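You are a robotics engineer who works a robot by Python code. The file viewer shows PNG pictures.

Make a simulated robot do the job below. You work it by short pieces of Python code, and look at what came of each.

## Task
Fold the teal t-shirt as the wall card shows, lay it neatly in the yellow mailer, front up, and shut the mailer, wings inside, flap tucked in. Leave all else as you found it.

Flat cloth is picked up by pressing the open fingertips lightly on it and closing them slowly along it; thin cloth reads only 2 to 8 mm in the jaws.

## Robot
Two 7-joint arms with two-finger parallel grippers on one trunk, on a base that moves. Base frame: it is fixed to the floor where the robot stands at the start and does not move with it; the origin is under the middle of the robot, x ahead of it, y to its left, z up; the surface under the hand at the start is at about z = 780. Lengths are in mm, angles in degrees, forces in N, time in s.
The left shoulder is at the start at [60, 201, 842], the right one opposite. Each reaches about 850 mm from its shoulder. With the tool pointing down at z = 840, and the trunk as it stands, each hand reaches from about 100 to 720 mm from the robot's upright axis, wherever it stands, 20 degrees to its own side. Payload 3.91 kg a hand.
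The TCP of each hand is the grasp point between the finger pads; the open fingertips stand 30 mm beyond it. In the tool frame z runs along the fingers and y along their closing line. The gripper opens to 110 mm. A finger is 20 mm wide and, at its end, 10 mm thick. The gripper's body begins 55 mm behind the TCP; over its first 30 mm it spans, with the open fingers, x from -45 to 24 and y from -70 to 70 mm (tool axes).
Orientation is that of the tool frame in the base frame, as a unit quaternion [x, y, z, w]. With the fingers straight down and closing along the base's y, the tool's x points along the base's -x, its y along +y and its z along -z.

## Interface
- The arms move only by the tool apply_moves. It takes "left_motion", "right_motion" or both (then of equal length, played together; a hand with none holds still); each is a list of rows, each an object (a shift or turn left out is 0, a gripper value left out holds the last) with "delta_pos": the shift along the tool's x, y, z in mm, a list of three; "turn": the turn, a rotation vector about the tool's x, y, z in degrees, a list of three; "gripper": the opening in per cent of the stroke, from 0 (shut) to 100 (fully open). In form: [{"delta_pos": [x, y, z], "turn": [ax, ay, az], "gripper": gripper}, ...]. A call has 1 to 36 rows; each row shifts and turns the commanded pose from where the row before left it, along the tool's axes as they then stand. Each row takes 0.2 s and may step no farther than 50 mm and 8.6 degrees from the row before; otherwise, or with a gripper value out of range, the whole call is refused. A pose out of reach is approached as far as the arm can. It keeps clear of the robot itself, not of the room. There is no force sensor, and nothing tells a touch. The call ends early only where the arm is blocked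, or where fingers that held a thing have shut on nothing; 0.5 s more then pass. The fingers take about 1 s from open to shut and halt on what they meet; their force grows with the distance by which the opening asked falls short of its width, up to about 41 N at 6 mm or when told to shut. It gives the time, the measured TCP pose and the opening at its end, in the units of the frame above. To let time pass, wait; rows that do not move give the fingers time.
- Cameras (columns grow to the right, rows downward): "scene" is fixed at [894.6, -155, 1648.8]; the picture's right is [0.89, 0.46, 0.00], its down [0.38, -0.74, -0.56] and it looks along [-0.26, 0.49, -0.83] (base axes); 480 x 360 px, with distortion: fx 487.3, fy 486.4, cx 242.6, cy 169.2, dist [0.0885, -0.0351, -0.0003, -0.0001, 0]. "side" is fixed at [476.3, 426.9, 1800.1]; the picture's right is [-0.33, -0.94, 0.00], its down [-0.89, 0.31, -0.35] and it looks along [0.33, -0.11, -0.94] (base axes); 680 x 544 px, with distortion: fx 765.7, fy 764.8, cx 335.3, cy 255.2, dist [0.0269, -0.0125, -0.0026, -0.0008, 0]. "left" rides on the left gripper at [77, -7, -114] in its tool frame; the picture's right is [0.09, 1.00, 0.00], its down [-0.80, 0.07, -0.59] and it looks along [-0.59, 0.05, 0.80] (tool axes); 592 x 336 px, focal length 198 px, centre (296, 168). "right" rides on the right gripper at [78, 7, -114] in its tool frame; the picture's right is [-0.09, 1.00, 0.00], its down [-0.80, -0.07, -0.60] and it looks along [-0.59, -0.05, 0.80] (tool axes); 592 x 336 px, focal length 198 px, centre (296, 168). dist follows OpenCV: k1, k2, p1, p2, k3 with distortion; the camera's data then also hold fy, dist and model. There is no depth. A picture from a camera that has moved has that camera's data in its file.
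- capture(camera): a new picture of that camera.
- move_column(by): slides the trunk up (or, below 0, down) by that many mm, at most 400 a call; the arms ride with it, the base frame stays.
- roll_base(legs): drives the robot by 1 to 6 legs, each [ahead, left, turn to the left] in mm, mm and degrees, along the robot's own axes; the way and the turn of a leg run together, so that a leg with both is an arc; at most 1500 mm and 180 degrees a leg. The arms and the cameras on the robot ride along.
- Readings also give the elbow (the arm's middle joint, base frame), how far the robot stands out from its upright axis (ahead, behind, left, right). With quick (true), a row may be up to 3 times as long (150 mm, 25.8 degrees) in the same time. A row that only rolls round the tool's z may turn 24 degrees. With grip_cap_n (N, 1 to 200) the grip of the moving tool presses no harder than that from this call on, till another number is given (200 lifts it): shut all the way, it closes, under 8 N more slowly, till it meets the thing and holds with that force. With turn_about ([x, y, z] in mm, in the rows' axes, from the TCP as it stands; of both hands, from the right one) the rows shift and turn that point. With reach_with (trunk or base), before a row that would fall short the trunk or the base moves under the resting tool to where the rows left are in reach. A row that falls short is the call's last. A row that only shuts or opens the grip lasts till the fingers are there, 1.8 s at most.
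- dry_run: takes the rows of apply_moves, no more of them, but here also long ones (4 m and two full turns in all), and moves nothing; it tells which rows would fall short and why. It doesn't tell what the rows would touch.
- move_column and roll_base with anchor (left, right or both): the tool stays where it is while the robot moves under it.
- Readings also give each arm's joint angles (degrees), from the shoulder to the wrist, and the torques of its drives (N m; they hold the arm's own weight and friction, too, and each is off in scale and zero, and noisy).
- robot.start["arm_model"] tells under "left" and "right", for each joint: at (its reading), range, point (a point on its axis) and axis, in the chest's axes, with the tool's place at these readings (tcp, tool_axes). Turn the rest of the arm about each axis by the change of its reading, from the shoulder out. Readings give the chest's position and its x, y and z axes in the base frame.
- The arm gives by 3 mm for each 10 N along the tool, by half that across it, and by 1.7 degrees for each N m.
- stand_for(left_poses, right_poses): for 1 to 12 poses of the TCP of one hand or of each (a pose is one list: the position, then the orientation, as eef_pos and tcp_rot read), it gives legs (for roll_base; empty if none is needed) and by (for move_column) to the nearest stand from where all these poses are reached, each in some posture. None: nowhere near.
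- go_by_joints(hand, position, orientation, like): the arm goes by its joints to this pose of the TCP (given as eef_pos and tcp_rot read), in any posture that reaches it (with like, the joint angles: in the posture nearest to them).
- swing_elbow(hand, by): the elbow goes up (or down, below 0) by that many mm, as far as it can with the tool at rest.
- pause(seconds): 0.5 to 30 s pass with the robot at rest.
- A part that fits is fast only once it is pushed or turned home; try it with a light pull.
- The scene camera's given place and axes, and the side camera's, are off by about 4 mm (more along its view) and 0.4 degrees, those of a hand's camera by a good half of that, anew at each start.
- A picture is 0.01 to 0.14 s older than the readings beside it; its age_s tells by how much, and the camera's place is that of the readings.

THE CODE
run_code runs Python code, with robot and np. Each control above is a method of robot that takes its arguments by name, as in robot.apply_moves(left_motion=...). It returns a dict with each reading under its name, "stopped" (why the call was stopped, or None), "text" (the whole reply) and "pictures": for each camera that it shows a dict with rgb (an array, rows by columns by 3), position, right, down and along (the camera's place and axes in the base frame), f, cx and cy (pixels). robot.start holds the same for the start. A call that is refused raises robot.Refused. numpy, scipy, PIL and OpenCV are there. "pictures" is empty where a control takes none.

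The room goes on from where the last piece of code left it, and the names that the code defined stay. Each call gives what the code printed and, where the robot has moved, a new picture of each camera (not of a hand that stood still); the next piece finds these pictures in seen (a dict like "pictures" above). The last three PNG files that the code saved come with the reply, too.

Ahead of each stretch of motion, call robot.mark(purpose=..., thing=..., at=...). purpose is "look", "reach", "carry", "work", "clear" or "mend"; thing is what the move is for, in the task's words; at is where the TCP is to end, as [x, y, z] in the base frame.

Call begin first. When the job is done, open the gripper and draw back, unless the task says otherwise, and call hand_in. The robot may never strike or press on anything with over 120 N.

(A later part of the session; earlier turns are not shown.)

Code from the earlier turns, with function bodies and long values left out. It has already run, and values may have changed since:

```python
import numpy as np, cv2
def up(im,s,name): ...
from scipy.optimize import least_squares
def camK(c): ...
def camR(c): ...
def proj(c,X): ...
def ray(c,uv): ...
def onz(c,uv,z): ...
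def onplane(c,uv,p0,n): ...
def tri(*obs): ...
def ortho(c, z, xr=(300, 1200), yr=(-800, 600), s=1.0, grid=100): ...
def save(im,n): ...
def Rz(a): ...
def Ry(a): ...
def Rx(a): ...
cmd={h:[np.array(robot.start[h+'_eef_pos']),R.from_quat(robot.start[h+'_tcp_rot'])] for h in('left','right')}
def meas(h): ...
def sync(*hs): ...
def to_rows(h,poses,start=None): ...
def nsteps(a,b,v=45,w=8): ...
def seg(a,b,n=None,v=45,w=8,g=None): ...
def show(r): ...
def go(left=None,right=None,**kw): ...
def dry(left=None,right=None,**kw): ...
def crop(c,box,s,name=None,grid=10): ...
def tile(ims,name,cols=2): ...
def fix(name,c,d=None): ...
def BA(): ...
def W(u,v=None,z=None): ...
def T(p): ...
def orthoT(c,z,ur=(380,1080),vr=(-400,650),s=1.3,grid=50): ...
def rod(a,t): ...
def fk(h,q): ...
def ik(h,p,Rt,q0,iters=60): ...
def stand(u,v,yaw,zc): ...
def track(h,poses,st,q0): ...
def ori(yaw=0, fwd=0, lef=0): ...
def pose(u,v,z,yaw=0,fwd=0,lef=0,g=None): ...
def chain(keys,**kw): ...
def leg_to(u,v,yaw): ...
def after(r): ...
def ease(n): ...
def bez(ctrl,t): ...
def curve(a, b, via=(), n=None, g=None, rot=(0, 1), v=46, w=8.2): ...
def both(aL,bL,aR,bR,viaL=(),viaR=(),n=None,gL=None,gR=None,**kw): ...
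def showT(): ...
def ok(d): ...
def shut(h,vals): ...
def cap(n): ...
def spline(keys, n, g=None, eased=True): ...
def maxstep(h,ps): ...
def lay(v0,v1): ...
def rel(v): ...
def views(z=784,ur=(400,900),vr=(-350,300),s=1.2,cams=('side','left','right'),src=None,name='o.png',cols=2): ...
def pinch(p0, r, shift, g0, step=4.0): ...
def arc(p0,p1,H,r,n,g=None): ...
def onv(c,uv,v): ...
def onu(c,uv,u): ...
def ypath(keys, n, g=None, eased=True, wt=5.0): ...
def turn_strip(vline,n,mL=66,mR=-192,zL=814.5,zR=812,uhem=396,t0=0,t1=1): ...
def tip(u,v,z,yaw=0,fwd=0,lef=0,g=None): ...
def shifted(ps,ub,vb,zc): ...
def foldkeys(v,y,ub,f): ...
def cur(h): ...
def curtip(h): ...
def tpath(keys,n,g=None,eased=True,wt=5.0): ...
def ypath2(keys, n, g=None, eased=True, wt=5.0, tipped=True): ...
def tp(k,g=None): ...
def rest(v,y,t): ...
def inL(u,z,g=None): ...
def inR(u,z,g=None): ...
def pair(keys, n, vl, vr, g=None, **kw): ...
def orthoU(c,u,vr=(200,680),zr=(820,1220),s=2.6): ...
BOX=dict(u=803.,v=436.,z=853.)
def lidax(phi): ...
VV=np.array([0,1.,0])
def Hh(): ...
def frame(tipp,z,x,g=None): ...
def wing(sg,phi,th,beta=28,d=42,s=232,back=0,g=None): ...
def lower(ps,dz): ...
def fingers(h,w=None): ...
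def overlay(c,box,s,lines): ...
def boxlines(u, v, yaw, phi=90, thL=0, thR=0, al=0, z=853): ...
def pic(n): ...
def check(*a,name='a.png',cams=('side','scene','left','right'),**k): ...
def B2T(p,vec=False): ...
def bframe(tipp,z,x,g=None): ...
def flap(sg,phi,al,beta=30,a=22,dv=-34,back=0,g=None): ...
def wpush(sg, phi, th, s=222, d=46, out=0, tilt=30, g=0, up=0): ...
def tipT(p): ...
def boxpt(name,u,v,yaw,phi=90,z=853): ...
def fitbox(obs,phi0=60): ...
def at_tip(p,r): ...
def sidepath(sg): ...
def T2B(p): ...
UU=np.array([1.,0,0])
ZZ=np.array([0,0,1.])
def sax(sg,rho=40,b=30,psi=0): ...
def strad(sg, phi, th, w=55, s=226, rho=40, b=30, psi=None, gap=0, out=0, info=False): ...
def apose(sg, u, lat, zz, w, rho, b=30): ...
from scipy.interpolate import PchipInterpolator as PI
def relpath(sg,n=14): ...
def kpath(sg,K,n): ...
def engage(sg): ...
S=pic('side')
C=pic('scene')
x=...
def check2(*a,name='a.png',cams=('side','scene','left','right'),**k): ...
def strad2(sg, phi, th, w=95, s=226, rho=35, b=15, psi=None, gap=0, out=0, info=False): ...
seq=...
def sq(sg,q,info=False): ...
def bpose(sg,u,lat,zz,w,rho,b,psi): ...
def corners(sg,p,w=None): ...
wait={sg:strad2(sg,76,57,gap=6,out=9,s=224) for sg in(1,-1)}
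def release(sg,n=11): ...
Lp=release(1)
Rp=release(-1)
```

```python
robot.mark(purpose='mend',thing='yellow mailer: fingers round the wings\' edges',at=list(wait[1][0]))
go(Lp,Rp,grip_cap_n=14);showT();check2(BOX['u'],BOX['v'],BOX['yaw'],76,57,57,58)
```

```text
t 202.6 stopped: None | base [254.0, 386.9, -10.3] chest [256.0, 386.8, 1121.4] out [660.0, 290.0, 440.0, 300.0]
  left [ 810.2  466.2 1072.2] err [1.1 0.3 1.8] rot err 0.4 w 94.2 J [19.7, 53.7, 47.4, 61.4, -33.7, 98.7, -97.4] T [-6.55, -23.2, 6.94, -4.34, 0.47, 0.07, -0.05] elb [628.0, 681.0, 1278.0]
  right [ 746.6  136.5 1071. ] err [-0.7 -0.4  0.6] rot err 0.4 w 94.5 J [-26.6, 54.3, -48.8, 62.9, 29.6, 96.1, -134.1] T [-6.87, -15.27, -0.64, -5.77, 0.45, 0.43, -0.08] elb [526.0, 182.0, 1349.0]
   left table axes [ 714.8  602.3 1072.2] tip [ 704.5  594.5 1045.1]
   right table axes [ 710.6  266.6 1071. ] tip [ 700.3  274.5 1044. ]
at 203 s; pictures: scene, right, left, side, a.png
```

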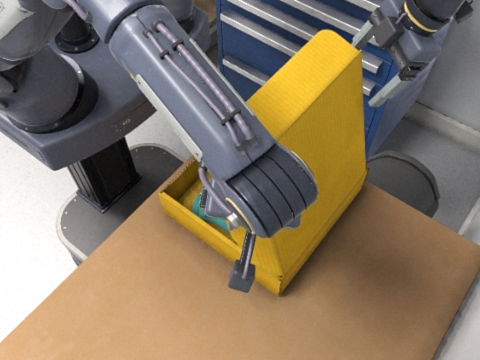

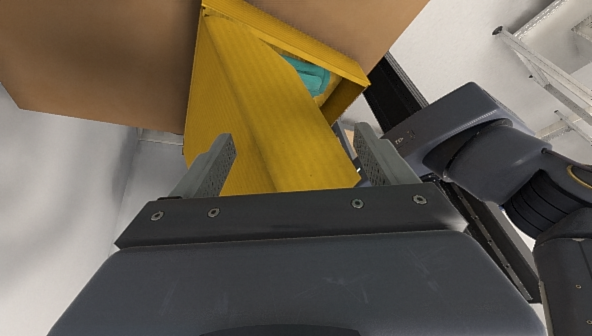

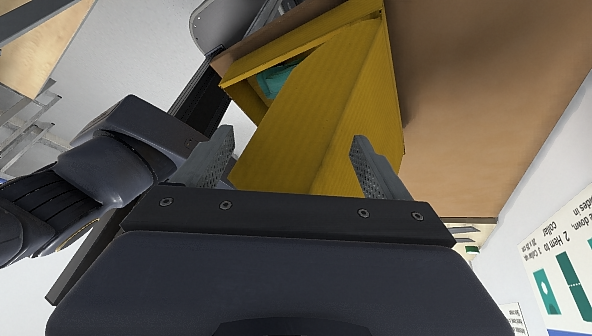

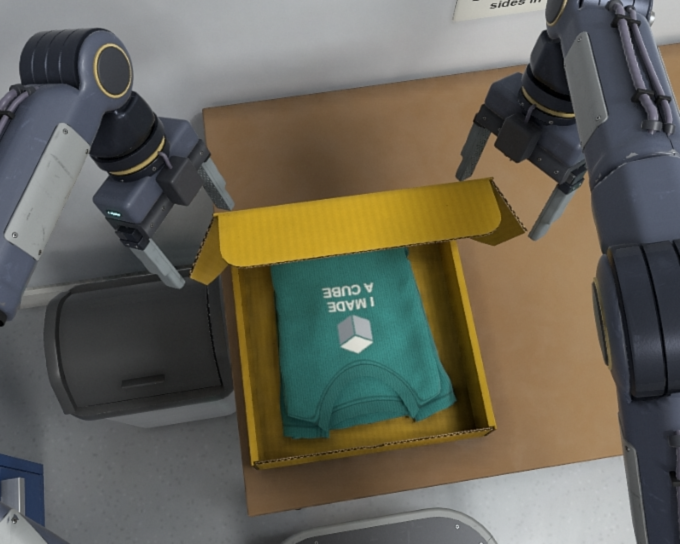

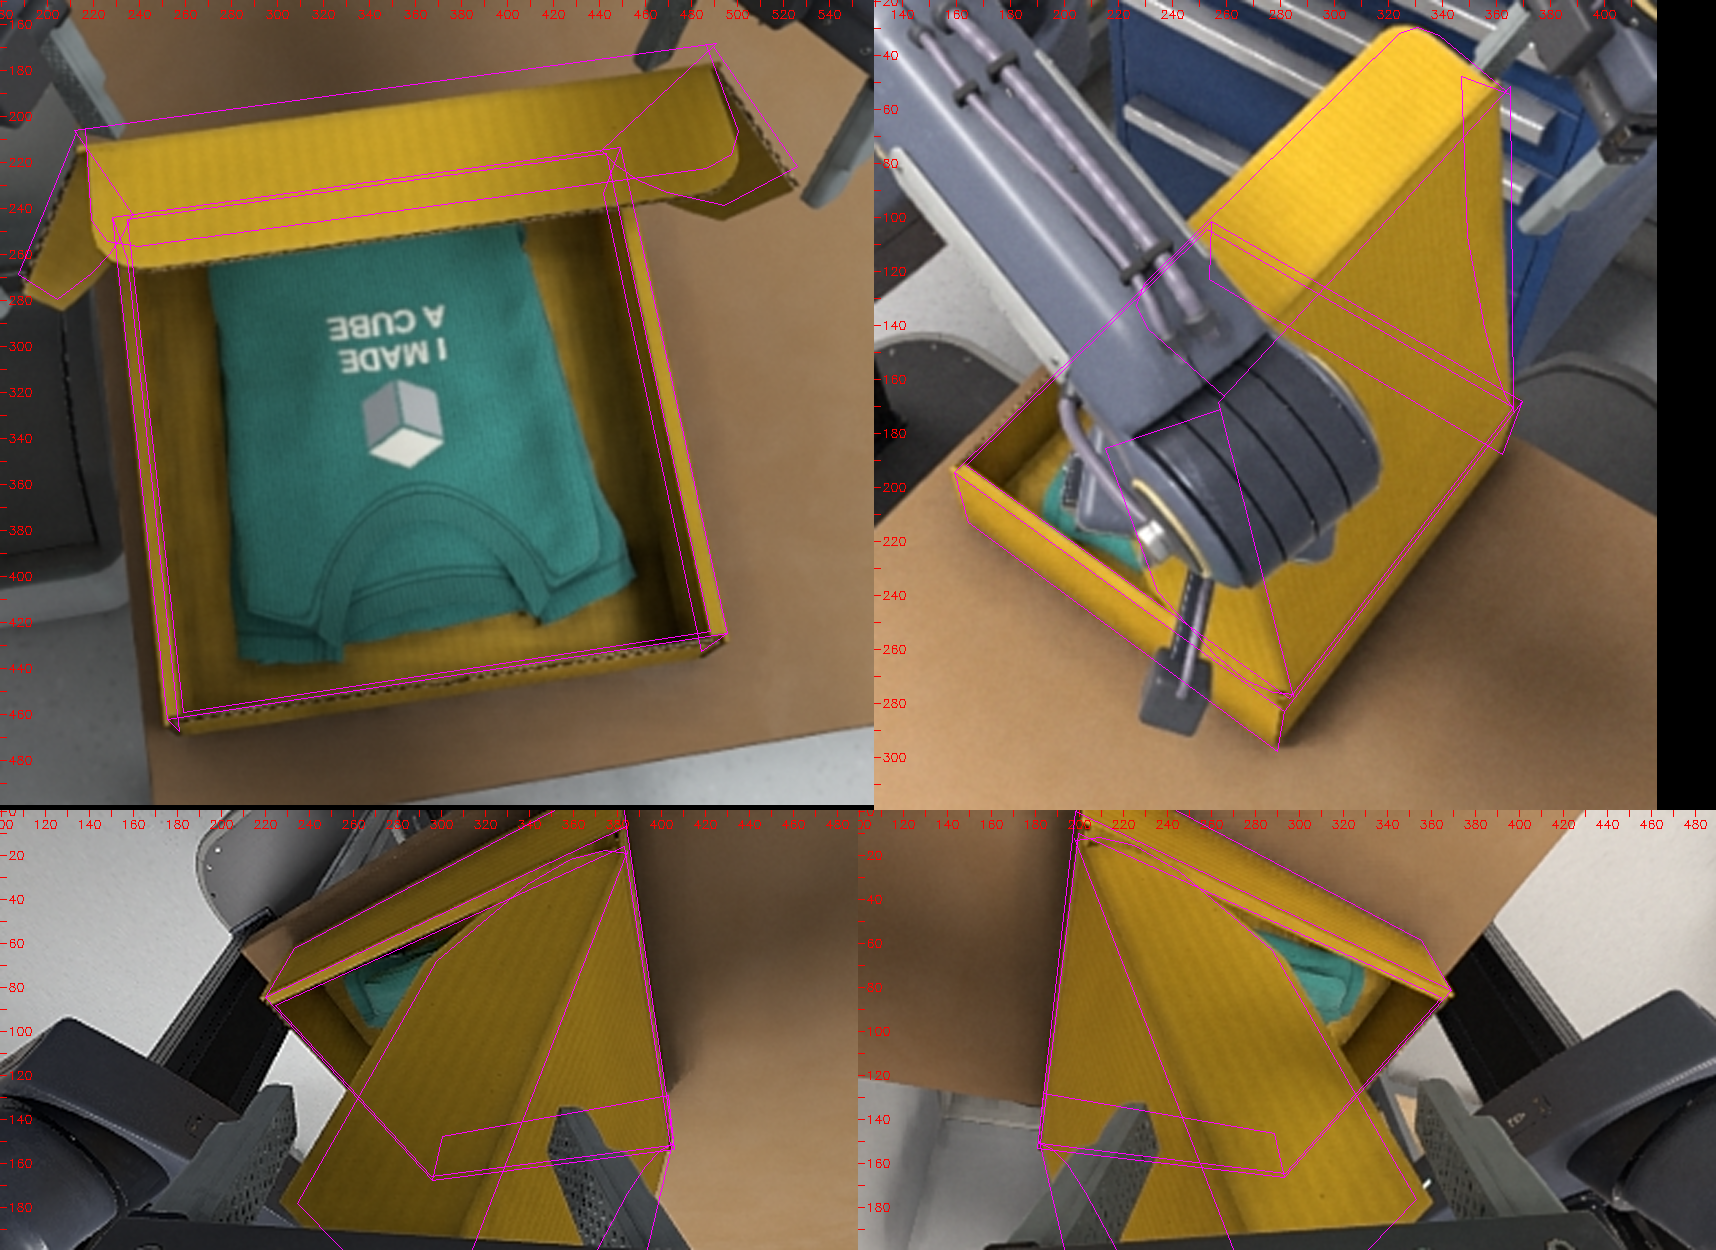

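```python
def fold(sg):
    h='left' if sg>0 else 'right'
    keys=[cmd[h]+[95/1.1],strad2(sg,74,58,s=224,gap=2,out=2),strad2(sg,73.5,70,s=226),strad2(sg,73,85,s=229),strad2(sg,72,100,s=232)]
    return spline(keys,14,g=95/1.1)
Lp=fold(1);Rp=fold(-1);print(maxstep('left',Lp),maxstep('right',Rp))
robot.mark(purpose='work',thing='yellow mailer: wings in',at=list(Lp[-1][0]))
go(Lp,Rp);showT();check2(BOX['u'],BOX['v'],BOX['yaw'],72,100,100,58)
```

```text
(np.float64(5.8), np.float64(0.6)) (np.float64(5.8), np.float64(0.6))
t 205.9 stopped: None | base [254.0, 386.9, -10.3] chest [255.3, 387.3, 1121.3] out [630.0, 290.0, 440.0, 300.0]
  left [ 777.6  420.  1073.9] err [1.2 2.4 2.6] rot err 0.1 w 94.5 J [18.4, 50.9, 50.1, 71.9, -33.7, 90.3, -90.0] T [-9.3, -18.2, 7.91, -4.23, 1.06, -1.05, 0.05] elb [620.0, 679.0, 1293.0]
  right [ 733.9  191.6 1072.9] err [-0.5 -2.3  1.6] rot err 0.1 w 94.5 J [-35.9, 51.1, -49.1, 72.5, 30.4, 87.7, -131.3] T [-7.68, -12.09, 1.13, -5.89, 1.18, 0.33, 0.06] elb [498.0, 211.0, 1374.0]
   left table axes [ 690.9  551.1 1073.9] tip [ 682.4  543.4 1046.2]
   right table axes [ 688.4  318.5 1072.9] tip [ 679.9  326.4 1045.2]
at 206 s; pictures: scene, right, left, side, a.png
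```

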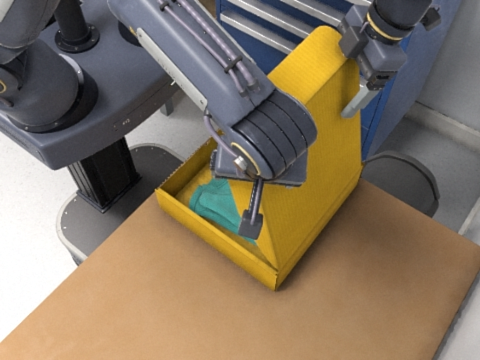

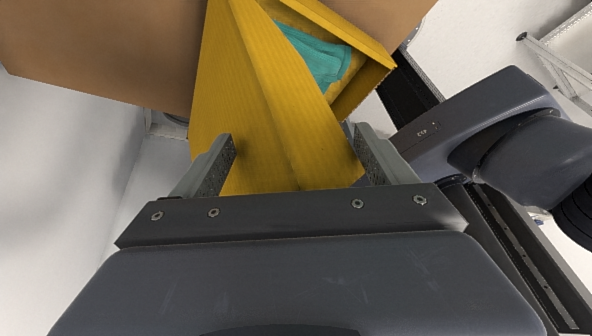

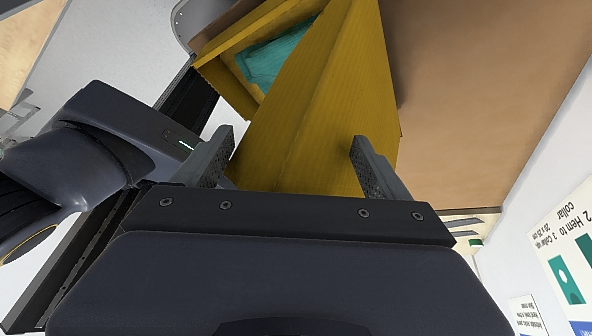

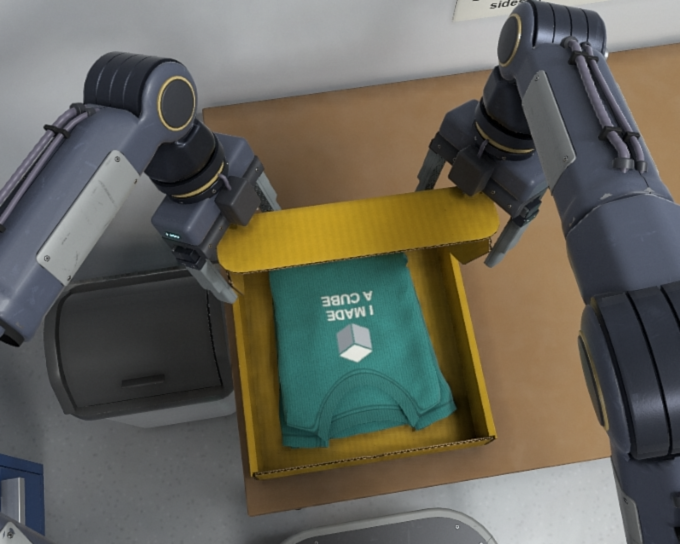

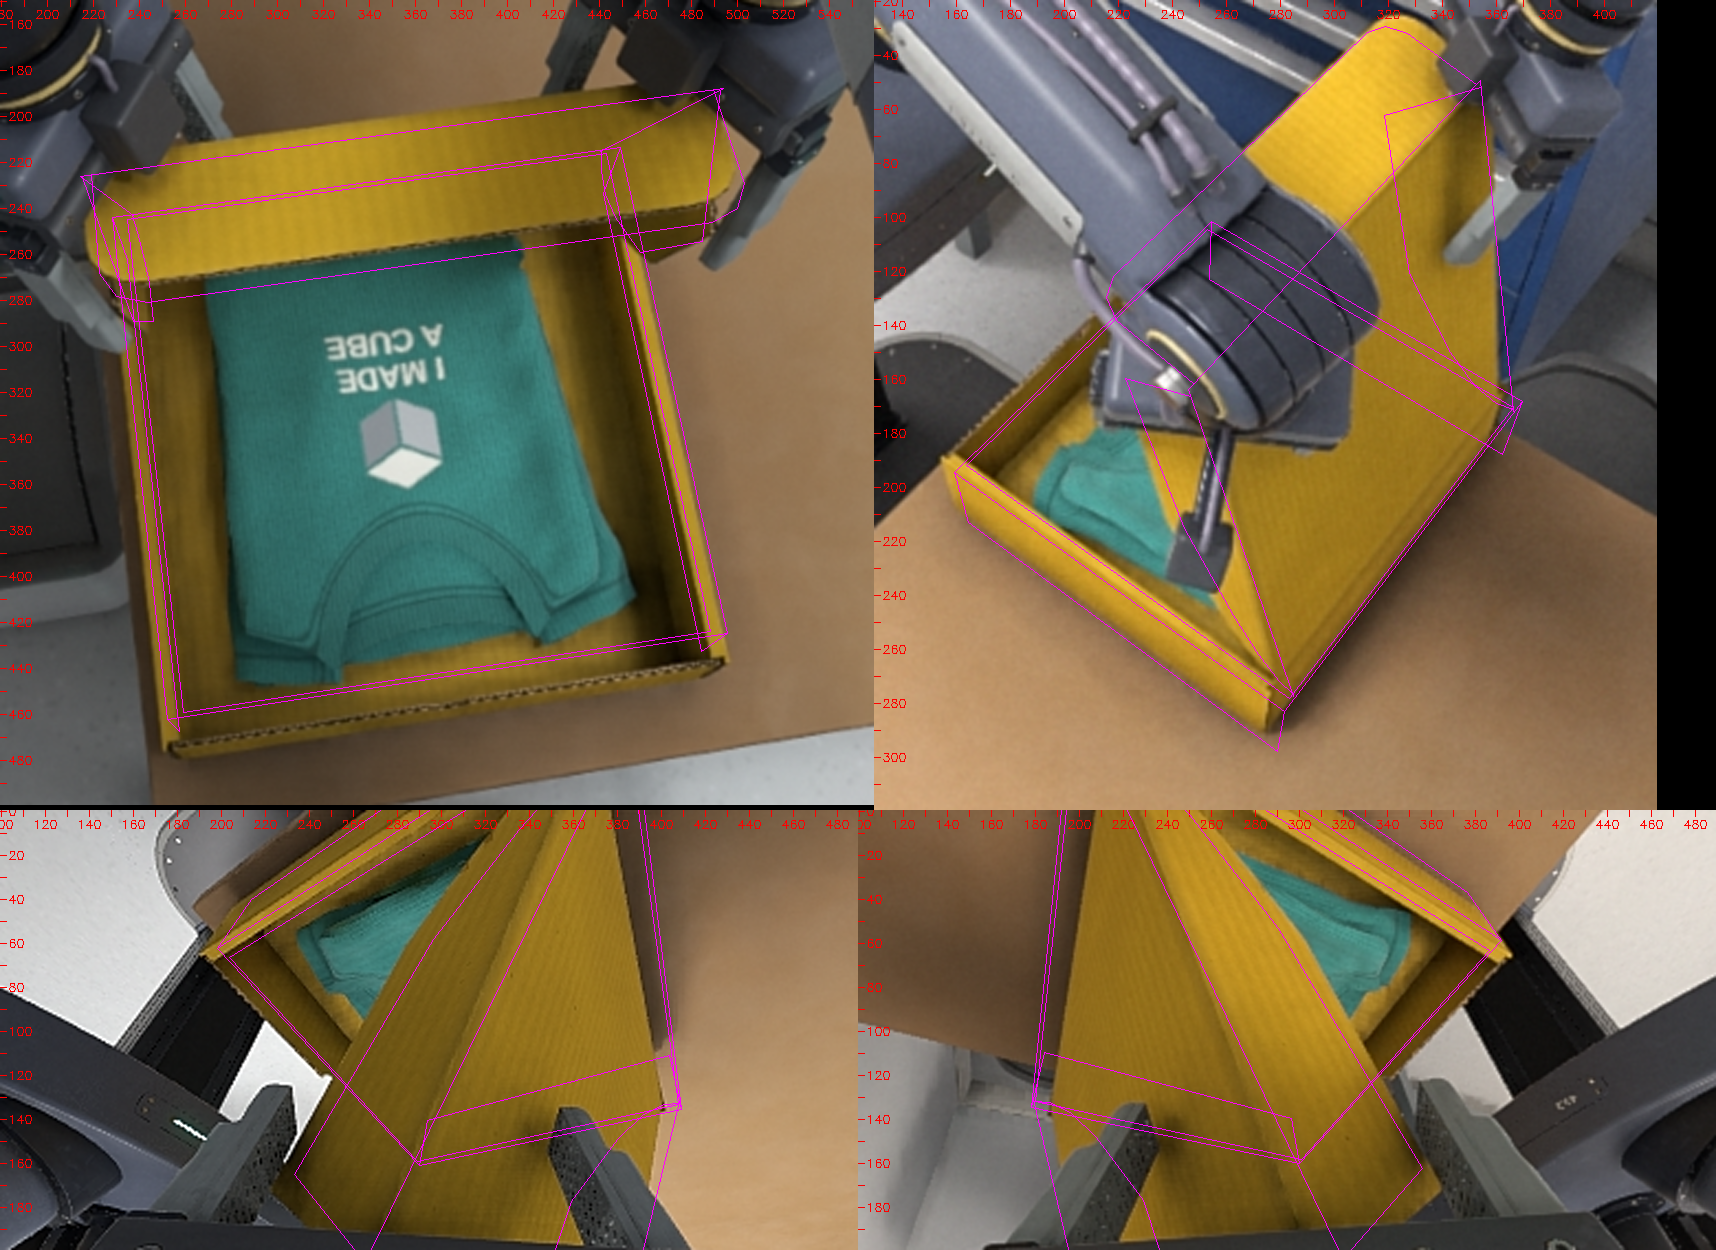

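```python
S=pic('side');C=pic('scene');Lc=pic('left');Rc=pic('right')
tile([crop(S,(225,430,305,500),6),crop(S,(455,400,535,470),6),crop(C,(140,165,220,235),6),crop(C,(240,240,320,310),6),crop(C,(320,140,400,210),6),crop(C,(300,15,380,85),6)],'a.png',3)
tile([crop(Lc,(170,0,430,200),3.6),crop(Rc,(170,0,430,200),3.6),crop(S,(195,190,305,310),6),crop(S,(420,170,530,290),6)],'b.png',2)
```

```text
at 206 s; pictures: a.png, b.png
```

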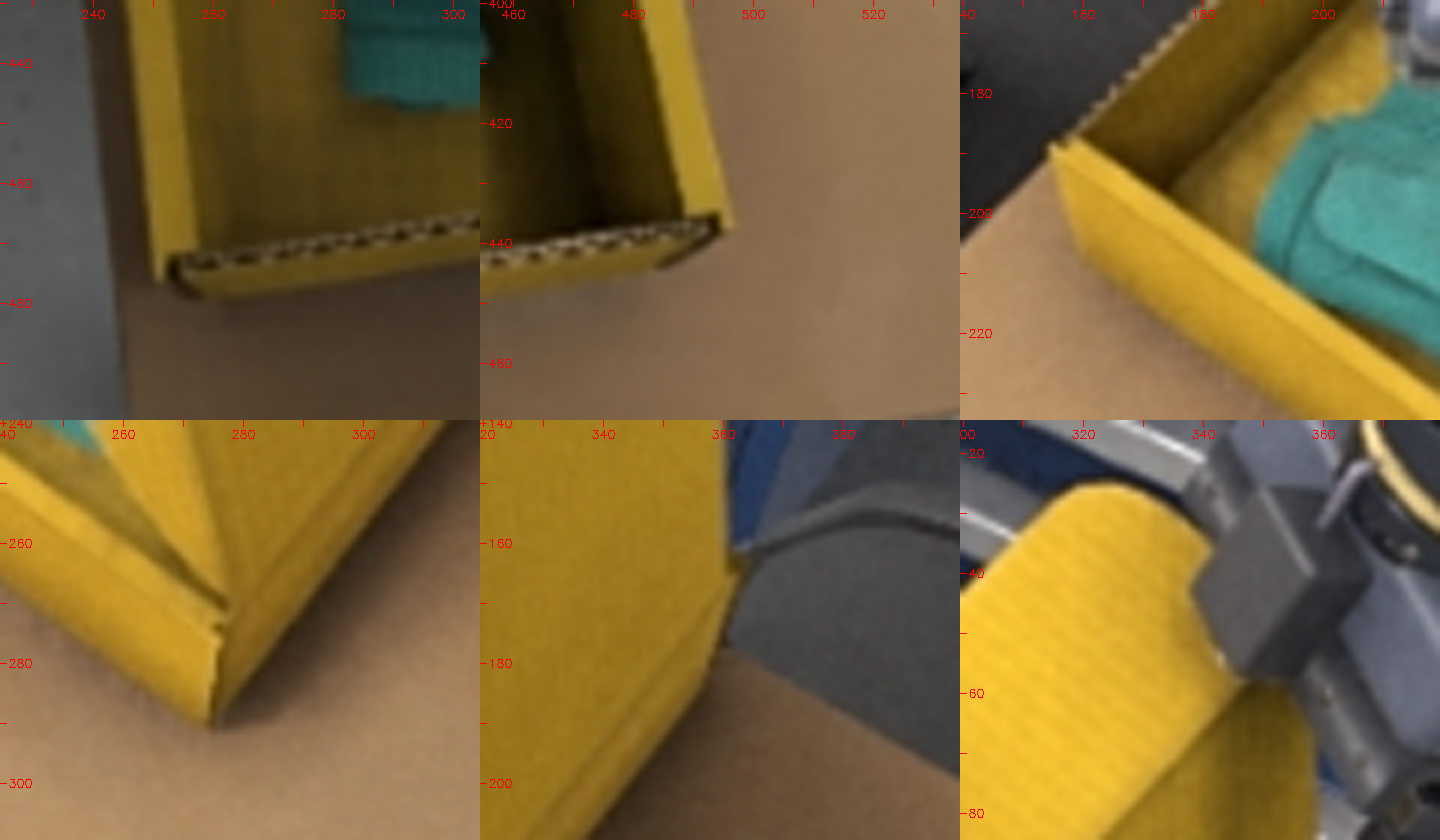

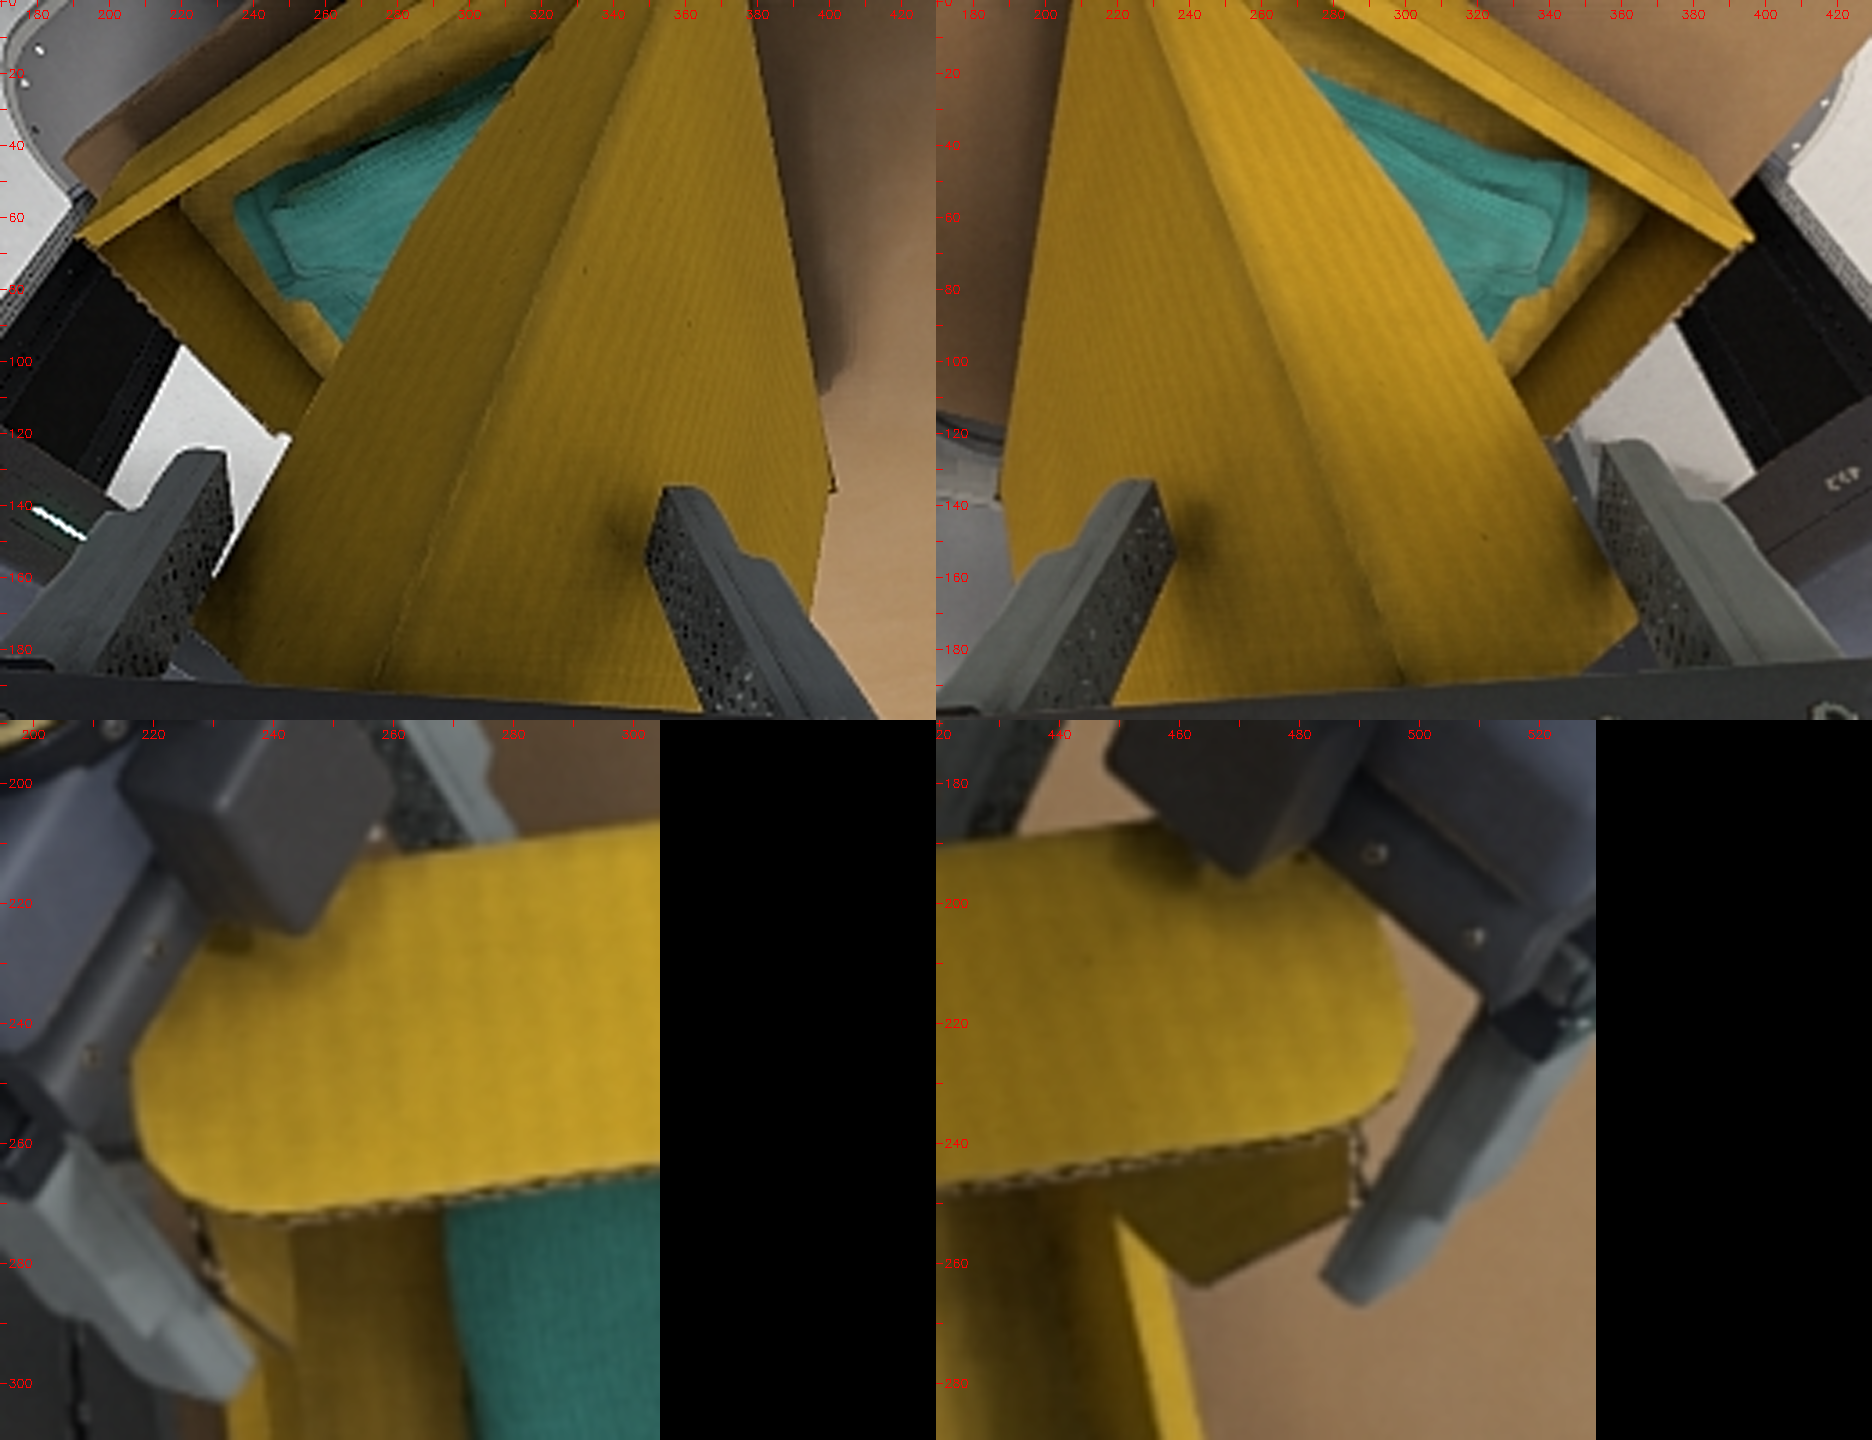

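```python
def bp2(name,x):
    u,v,yaw,phi,tl,tr,dz,pit=x;e,n=lidax(phi)
    def wg(sg,th,s,d): return s*e+sg*137.5*VV+d*(sg*np.cos(np.radians(th))*VV+np.sin(np.radians(th))*n)
    P={'FL':-283.5*UU+149.5*VV,'FR':-283.5*UU-149.5*VV,'RR':UU-149.5*VV,'RL':UU+149.5*VV,'RRb':UU-149.5*VV-73*ZZ,'FRb':-283.5*UU-149.5*VV-73*ZZ}
    if name in P: p=Ry(pit).apply(P[name])
    else: p={'WL':wg(1,tl,250,64),'WR':wg(-1,tr,250,64),'ML':wg(1,tl,120,64),'MR':wg(-1,tr,120,64),'CL':281*e+136.5*VV,'CR':281*e-136.5*VV}[name]
    return W(np.array([u,v,853+dz])+Rz(yaw).apply(p))
def fit2(obs,x0,wz=.05):
    f=lambda x:np.r_[np.concatenate([proj(c,bp2(n,x))-uv for c,n,uv in obs]),(x[3:6]-np.array(x0[3:6]))*.01,x[6]*wz,x[7]*wz*5]
    s=least_squares(f,x0);print('u %.1f v %.1f yaw %.2f phi %.1f thL %.1f thR %.1f dz %.1f pitch %.1f'%tuple(s.x),'res',np.round(s.fun,1));return s.x
obs=[(S,'FL',(250.3,476.5)),(S,'FR',(496.7,437.3)),(C,'FR',(154,189)),(C,'FRb',(159.5,207)),(C,'RRb',(274.7,291)),(C,'RR',(276.5,275)),(C,'RL',(363.3,163.3)),
(Lc,'FL',(190.5,65.5)),(Lc,'RR',(401.7,136)),(Rc,'FR',(397,66)),(Rc,'RL',(187,138)),(Lc,'WL',(224.5,173)),(Rc,'WR',(364.3,172.7)),(S,'WL',(229,282)),(S,'WR',(489,252)),(Lc,'ML',(284.5,59)),(Rc,'MR',(303.5,59)),(S,'ML',(243,295)),(S,'MR',(463.5,264))]
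x=fit2(obs,[762,434,-.4,76,97,97,0,0])
check2(x[0],x[1],x[2],x[3],thL=x[4],thR=x[5],al=58,z=853+x[6])
```

```text
u 759.7 v 437.3 yaw -0.57 phi 76.4 thL 97.6 thR 93.8 dz 1.4 pitch 0.1 res [-0.2 -0.7 -0.7  1.1  0.6 -0.9  0.4 -0.1 -2.  -0.3 -1.5  0.7  0.7 -0.5 -0.2 -0.6 -1.   1.2 -0.2 -0.1 -0.4  0.1 -0.4 -0.2 -1.  -0.4  0.8  3.5  1.2 -2.2  0.9
  2.1 -1.9 -0.4 -2.1 -0.6  0.2 -0.2  0.   0.  -0.   0.1  0. ]
at 206 s; pictures: a.png
```

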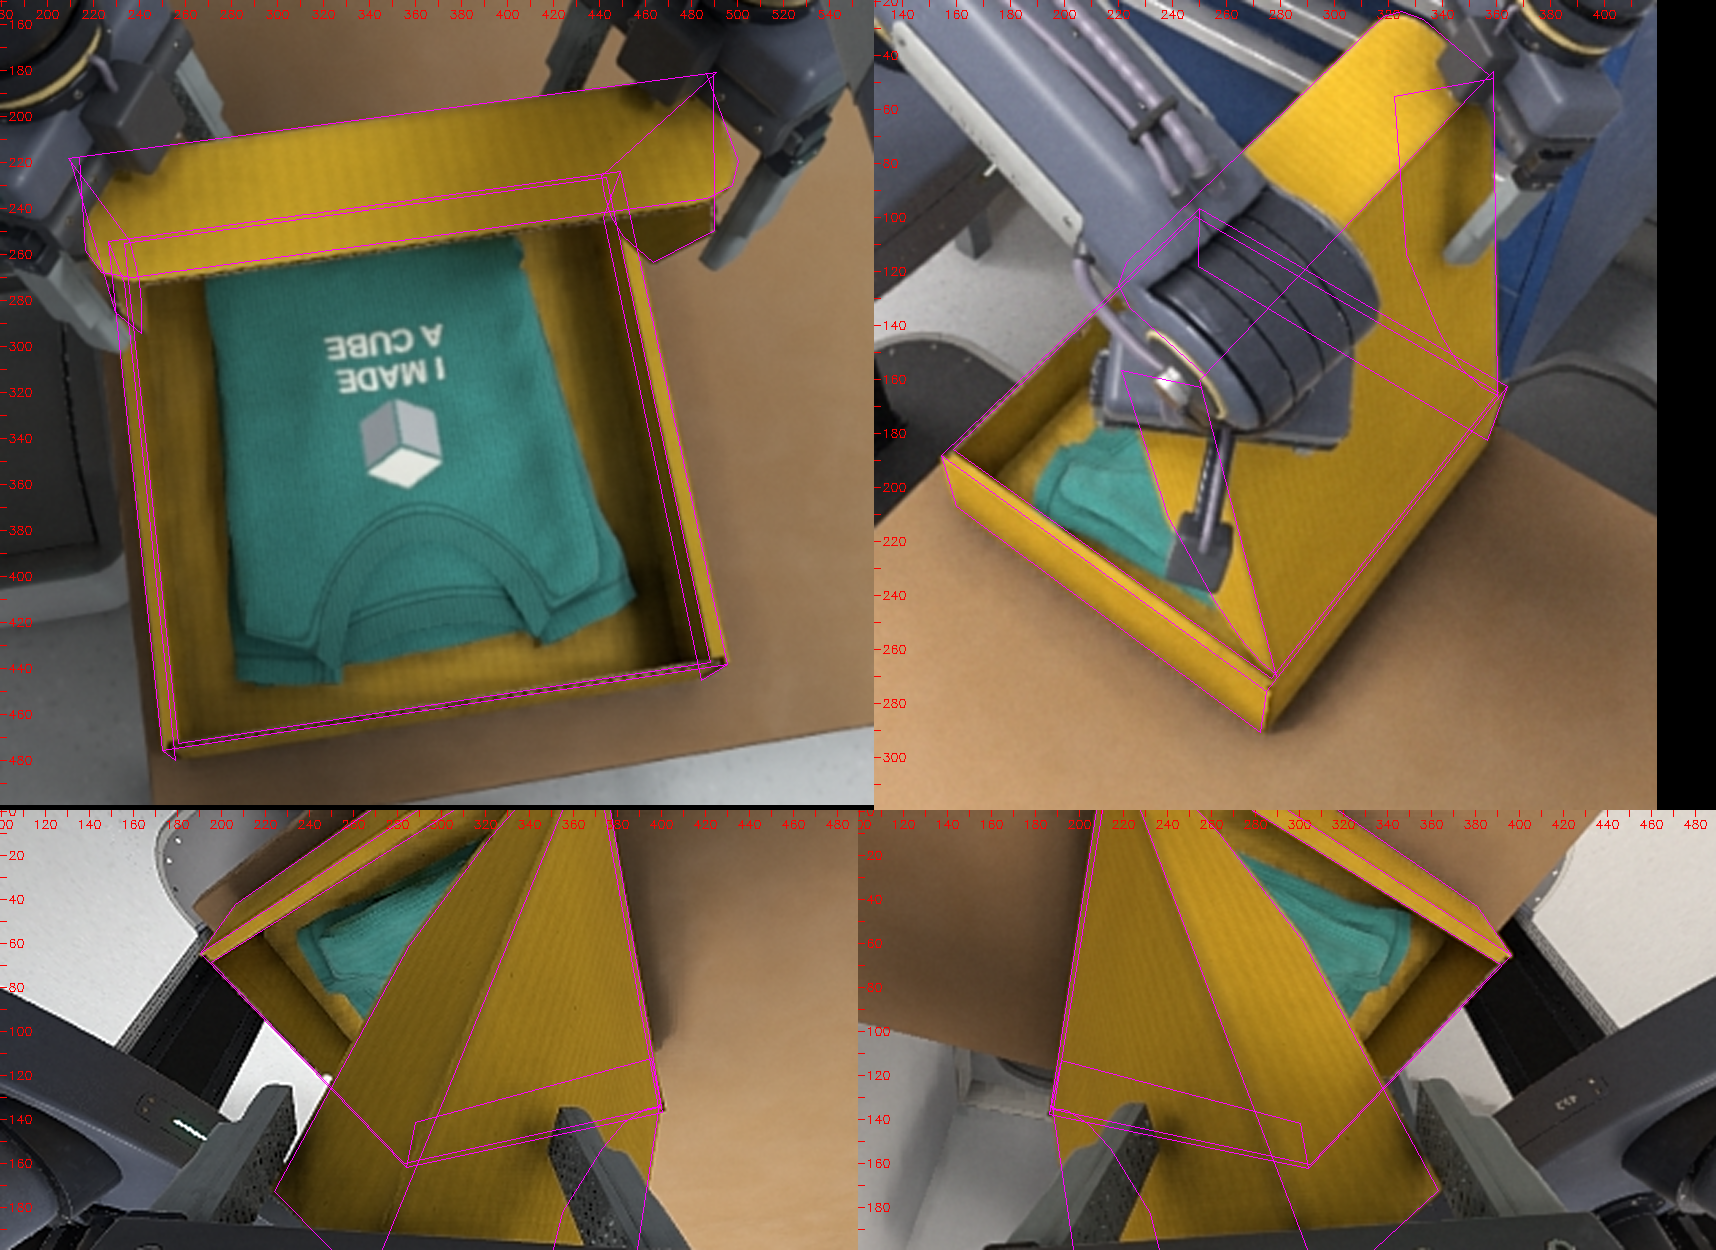

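```python
BOX.update(u=759.7,v=437.3,yaw=-0.57)
e,n=lidax(76.4)
for h,sg in(('left',1),('right',-1)):
    A,B=corners(sg,cmd[h]+[95/1.1]);print(h,'A s %.0f n %.1f lat %.0f | B s %.0f n %.0f lat %.0f'%(A@e,A@n,abs(A[1])-137.5,B@e,B@n,abs(B[1])-137.5))
def withbox(u,v,yaw,f):
    old=dict(BOX);BOX.update(u=u,v=v,yaw=yaw)
    try: return f()
    finally: BOX.update(old)
def low(sg,phi,u,psi,s=230,th=102,info=False): return withbox(u,436.2,-.3,lambda:strad2(sg,phi,th,s=s,psi=psi,info=info))
KS=[(66,762,-8,229),(54,769,2,230),(42,780,10,231)];KS2=[(33,793,13,232),(24,805,15,232)]
for k in KS+KS2: low(1,*k,info=True)
def lowpath(sg,KS,n):
    h='left' if sg>0 else 'right'
    return spline([cmd[h]+[95/1.1]]+[low(sg,*k) for k in KS],n,g=95/1.1)
Lp=lowpath(1,KS,14);Rp=lowpath(-1,KS,14);print(maxstep('left',Lp),maxstep('right',Rp))
if ok(dry(Lp+[low(1,*k) for k in KS2],Rp+[low(-1,*k) for k in KS2])):
    robot.mark(purpose='work',thing='yellow mailer: lid down, wings inside',at=list(low(1,*KS2[-1])[0]))
    go(Lp,Rp);showT();check2(780,436.2,-.3,42,100,100,58)
```

```text
left A s 195 n -1.3 lat -69 | B s 222 n 73 lat -17
right A s 195 n -1.6 lat -62 | B s 222 n 72 lat -10
phi 66 th 102 A s 200 lat -69 | B s 229 n 72 lat -17 z 180 | contact s 244 n 62 | palm clear [2, 12, 7, 62]
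phi 54 th 102 A s 198 lat -68 | B s 230 n 71 lat -16 z 144 | contact s 242 n 63 | palm clear [3, 12, 9, 64]
phi 42 th 102 A s 194 lat -67 | B s 231 n 69 lat -14 z 104 | contact s 239 n 63 | palm clear [3, 13, 15, 67]
phi 33 th 102 A s 188 lat -65 | B s 232 n 64 lat -12 z 72 | contact s 234 n 63 | palm clear [5, 15, 23, 72]
phi 24 th 102 A s 180 lat -64 | B s 232 n 58 lat -11 z 41 | contact s 232 n 58 | palm clear [9, 19, 35, 78]
(np.float64(11.2), np.float64(2.5)) (np.float64(11.2), np.float64(2.5))
every row is in reach
t 209.1 stopped: None | base [254.0, 386.9, -10.3] chest [254.2, 387.4, 1121.5] out [480.0, 290.0, 470.0, 300.0]
  left [ 689.1  434.9 1000.1] err [0.1 0.4 2.3] rot err 0.4 w 94.8 J [31.4, 33.2, 49.8, 118.5, -52.1, 41.3, -75.9] T [-5.14, -13.46, 6.1, -4.96, 0.14, -0.69, -0.14] elb [537.0, 731.0, 1354.0]
  right [646.6 212.9 999.2] err [-1.4 -0.4  1.4] rot err 0.2 w 94.8 J [-51.0, 34.8, -49.0, 118.5, 37.3, 32.7, -149.0] T [-4.65, -6.79, -0.01, -4.91, 0.34, 0.1, 0.01] elb [403.0, 201.0, 1434.0]
   left table axes [ 601.2  550.1 1000.1] tip [606.4 542.3 971.6]
   right table axes [598.7 324.  999.2] tip [603.8 331.8 970.7]
at 209 s; pictures: scene, right, left, side, a.png
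```

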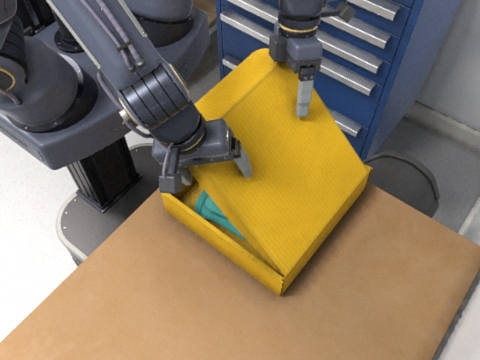

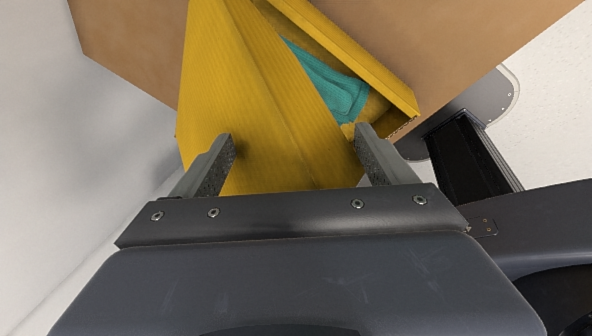

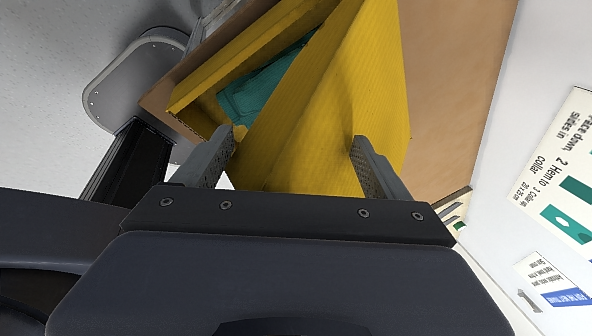

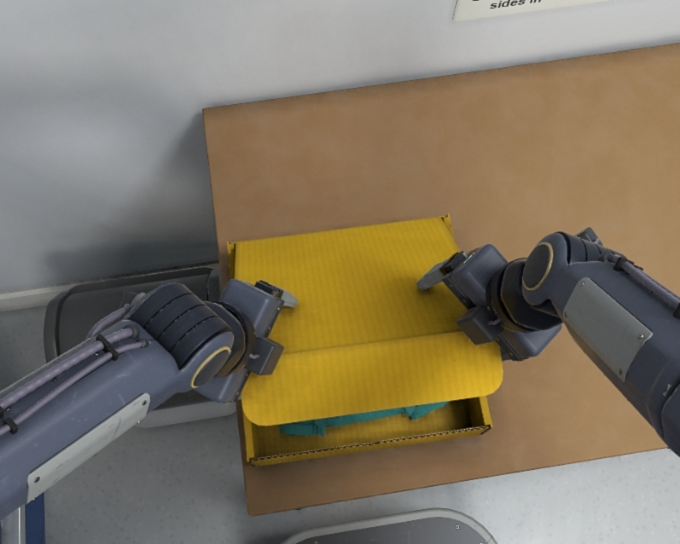

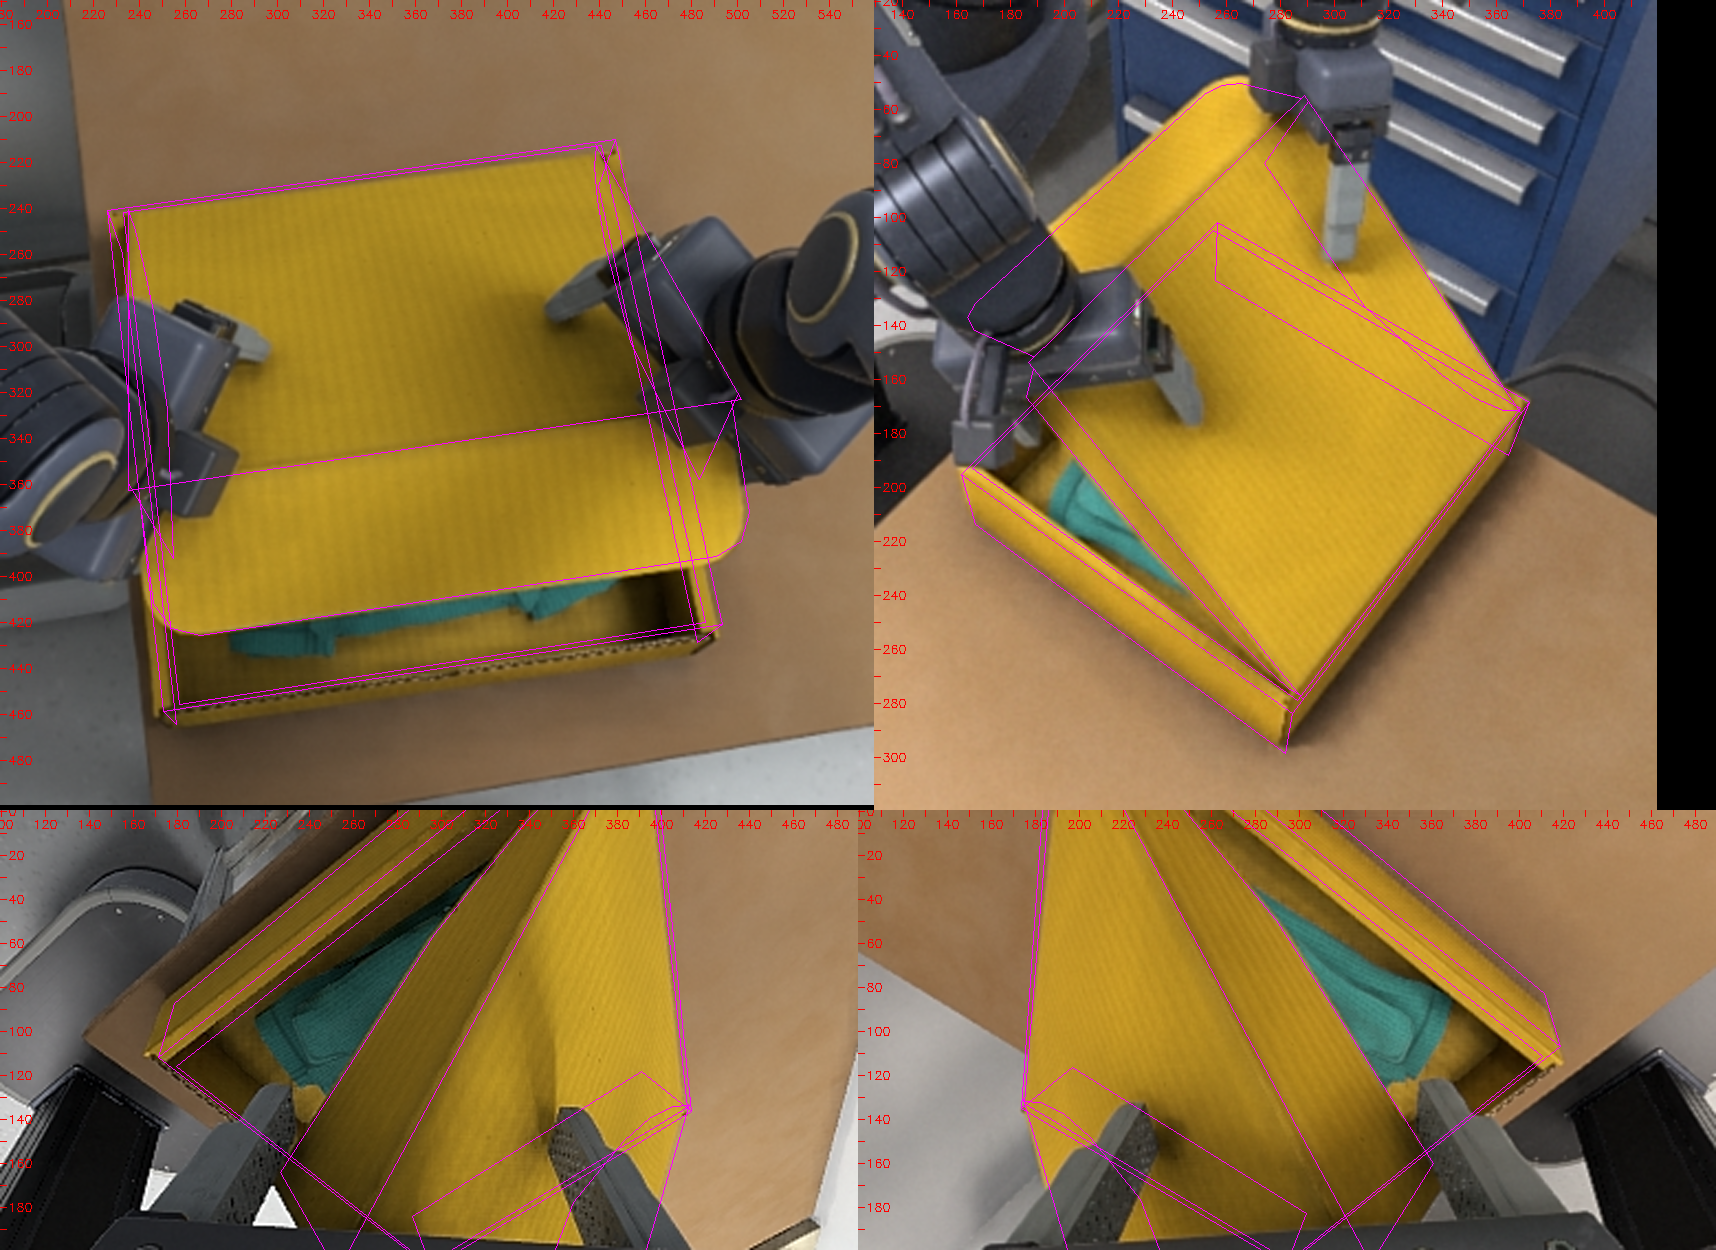

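```python
S=pic('side')
x=fitbox([(S,'FL',(248.1,460)),(S,'FR',(492,425.5)),(S,'RL',(227,242.2)),(S,'RR',(448.2,213.3))],42)
def low(sg,phi,u,psi,s=230,th=102,info=False): return withbox(u,437.3,-.3,lambda:strad2(sg,phi,th,s=s,psi=psi,info=info))
KS2=[(34,792,13,232,102),(28,802,15,232,99),(23,806,15,232,85)]
for k in KS2: low(1,*k,info=True)
Lp=lowpath(1,KS2,11);Rp=lowpath(-1,KS2,11);print(maxstep('left',Lp),maxstep('right',Rp))
if ok(dry(Lp,Rp)):
    go(Lp,Rp);showT();check2(803,437.3,-.3,23,88,88,58)
```

```text
u 777.0 v 435.5 yaw -1.04 phi 42.0 res [-0.   0.2  0.2 -0.1 -0.1 -0.4 -0.   0.3  0. ]
phi 34 th 102 A s 189 lat -65 | B s 232 n 65 lat -13 z 76 | contact s 235 n 62 | palm clear [5, 15, 22, 71]
phi 28 th 99 A s 185 lat -61 | B s 232 n 62 lat -8 z 54 | contact s 232 n 62 | palm clear [8, 17, 29, 75]
phi 23 th 85 A s 179 lat -46 | B s 232 n 58 lat 7 z 38 | contact s 232 n 58 | palm clear [14, 24, 41, 79]
(np.float64(8.2), np.float64(0.8)) (np.float64(8.2), np.float64(0.8))
every row is in reach
t 212.4 stopped: None | base [254.0, 386.9, -10.3] chest [254.6, 387.0, 1121.6] out [480.0, 290.0, 470.0, 290.0]
  left [698.  456.3 936.5] err [1.3 0.7 1.5] rot err 0.3 w 94.5 J [29.7, 37.6, 36.8, 122.7, -70.8, 26.8, -66.7] T [-3.69, -14.39, 4.03, -3.01, -0.14, -0.18, -0.03] elb [557.0, 727.0, 1338.0]
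  right [646.7 193.2 936.1] err [-1.4 -0.   1.1] rot err 0.2 w 94.5 J [-23.9, 35.4, -22.3, 123.2, 36.0, 11.2, -156.9] T [-5.12, -9.22, 1.23, -3.86, 0.28, 0.0, -0.03] elb [448.0, 126.0, 1408.0]
   left table axes [606.2 572.7 936.5] tip [613.7 564.8 908.6]
   right table axes [602.3 304.7 936.1] tip [609.9 312.4 908.1]
at 213 s; pictures: scene, right, left, side, a.png
```

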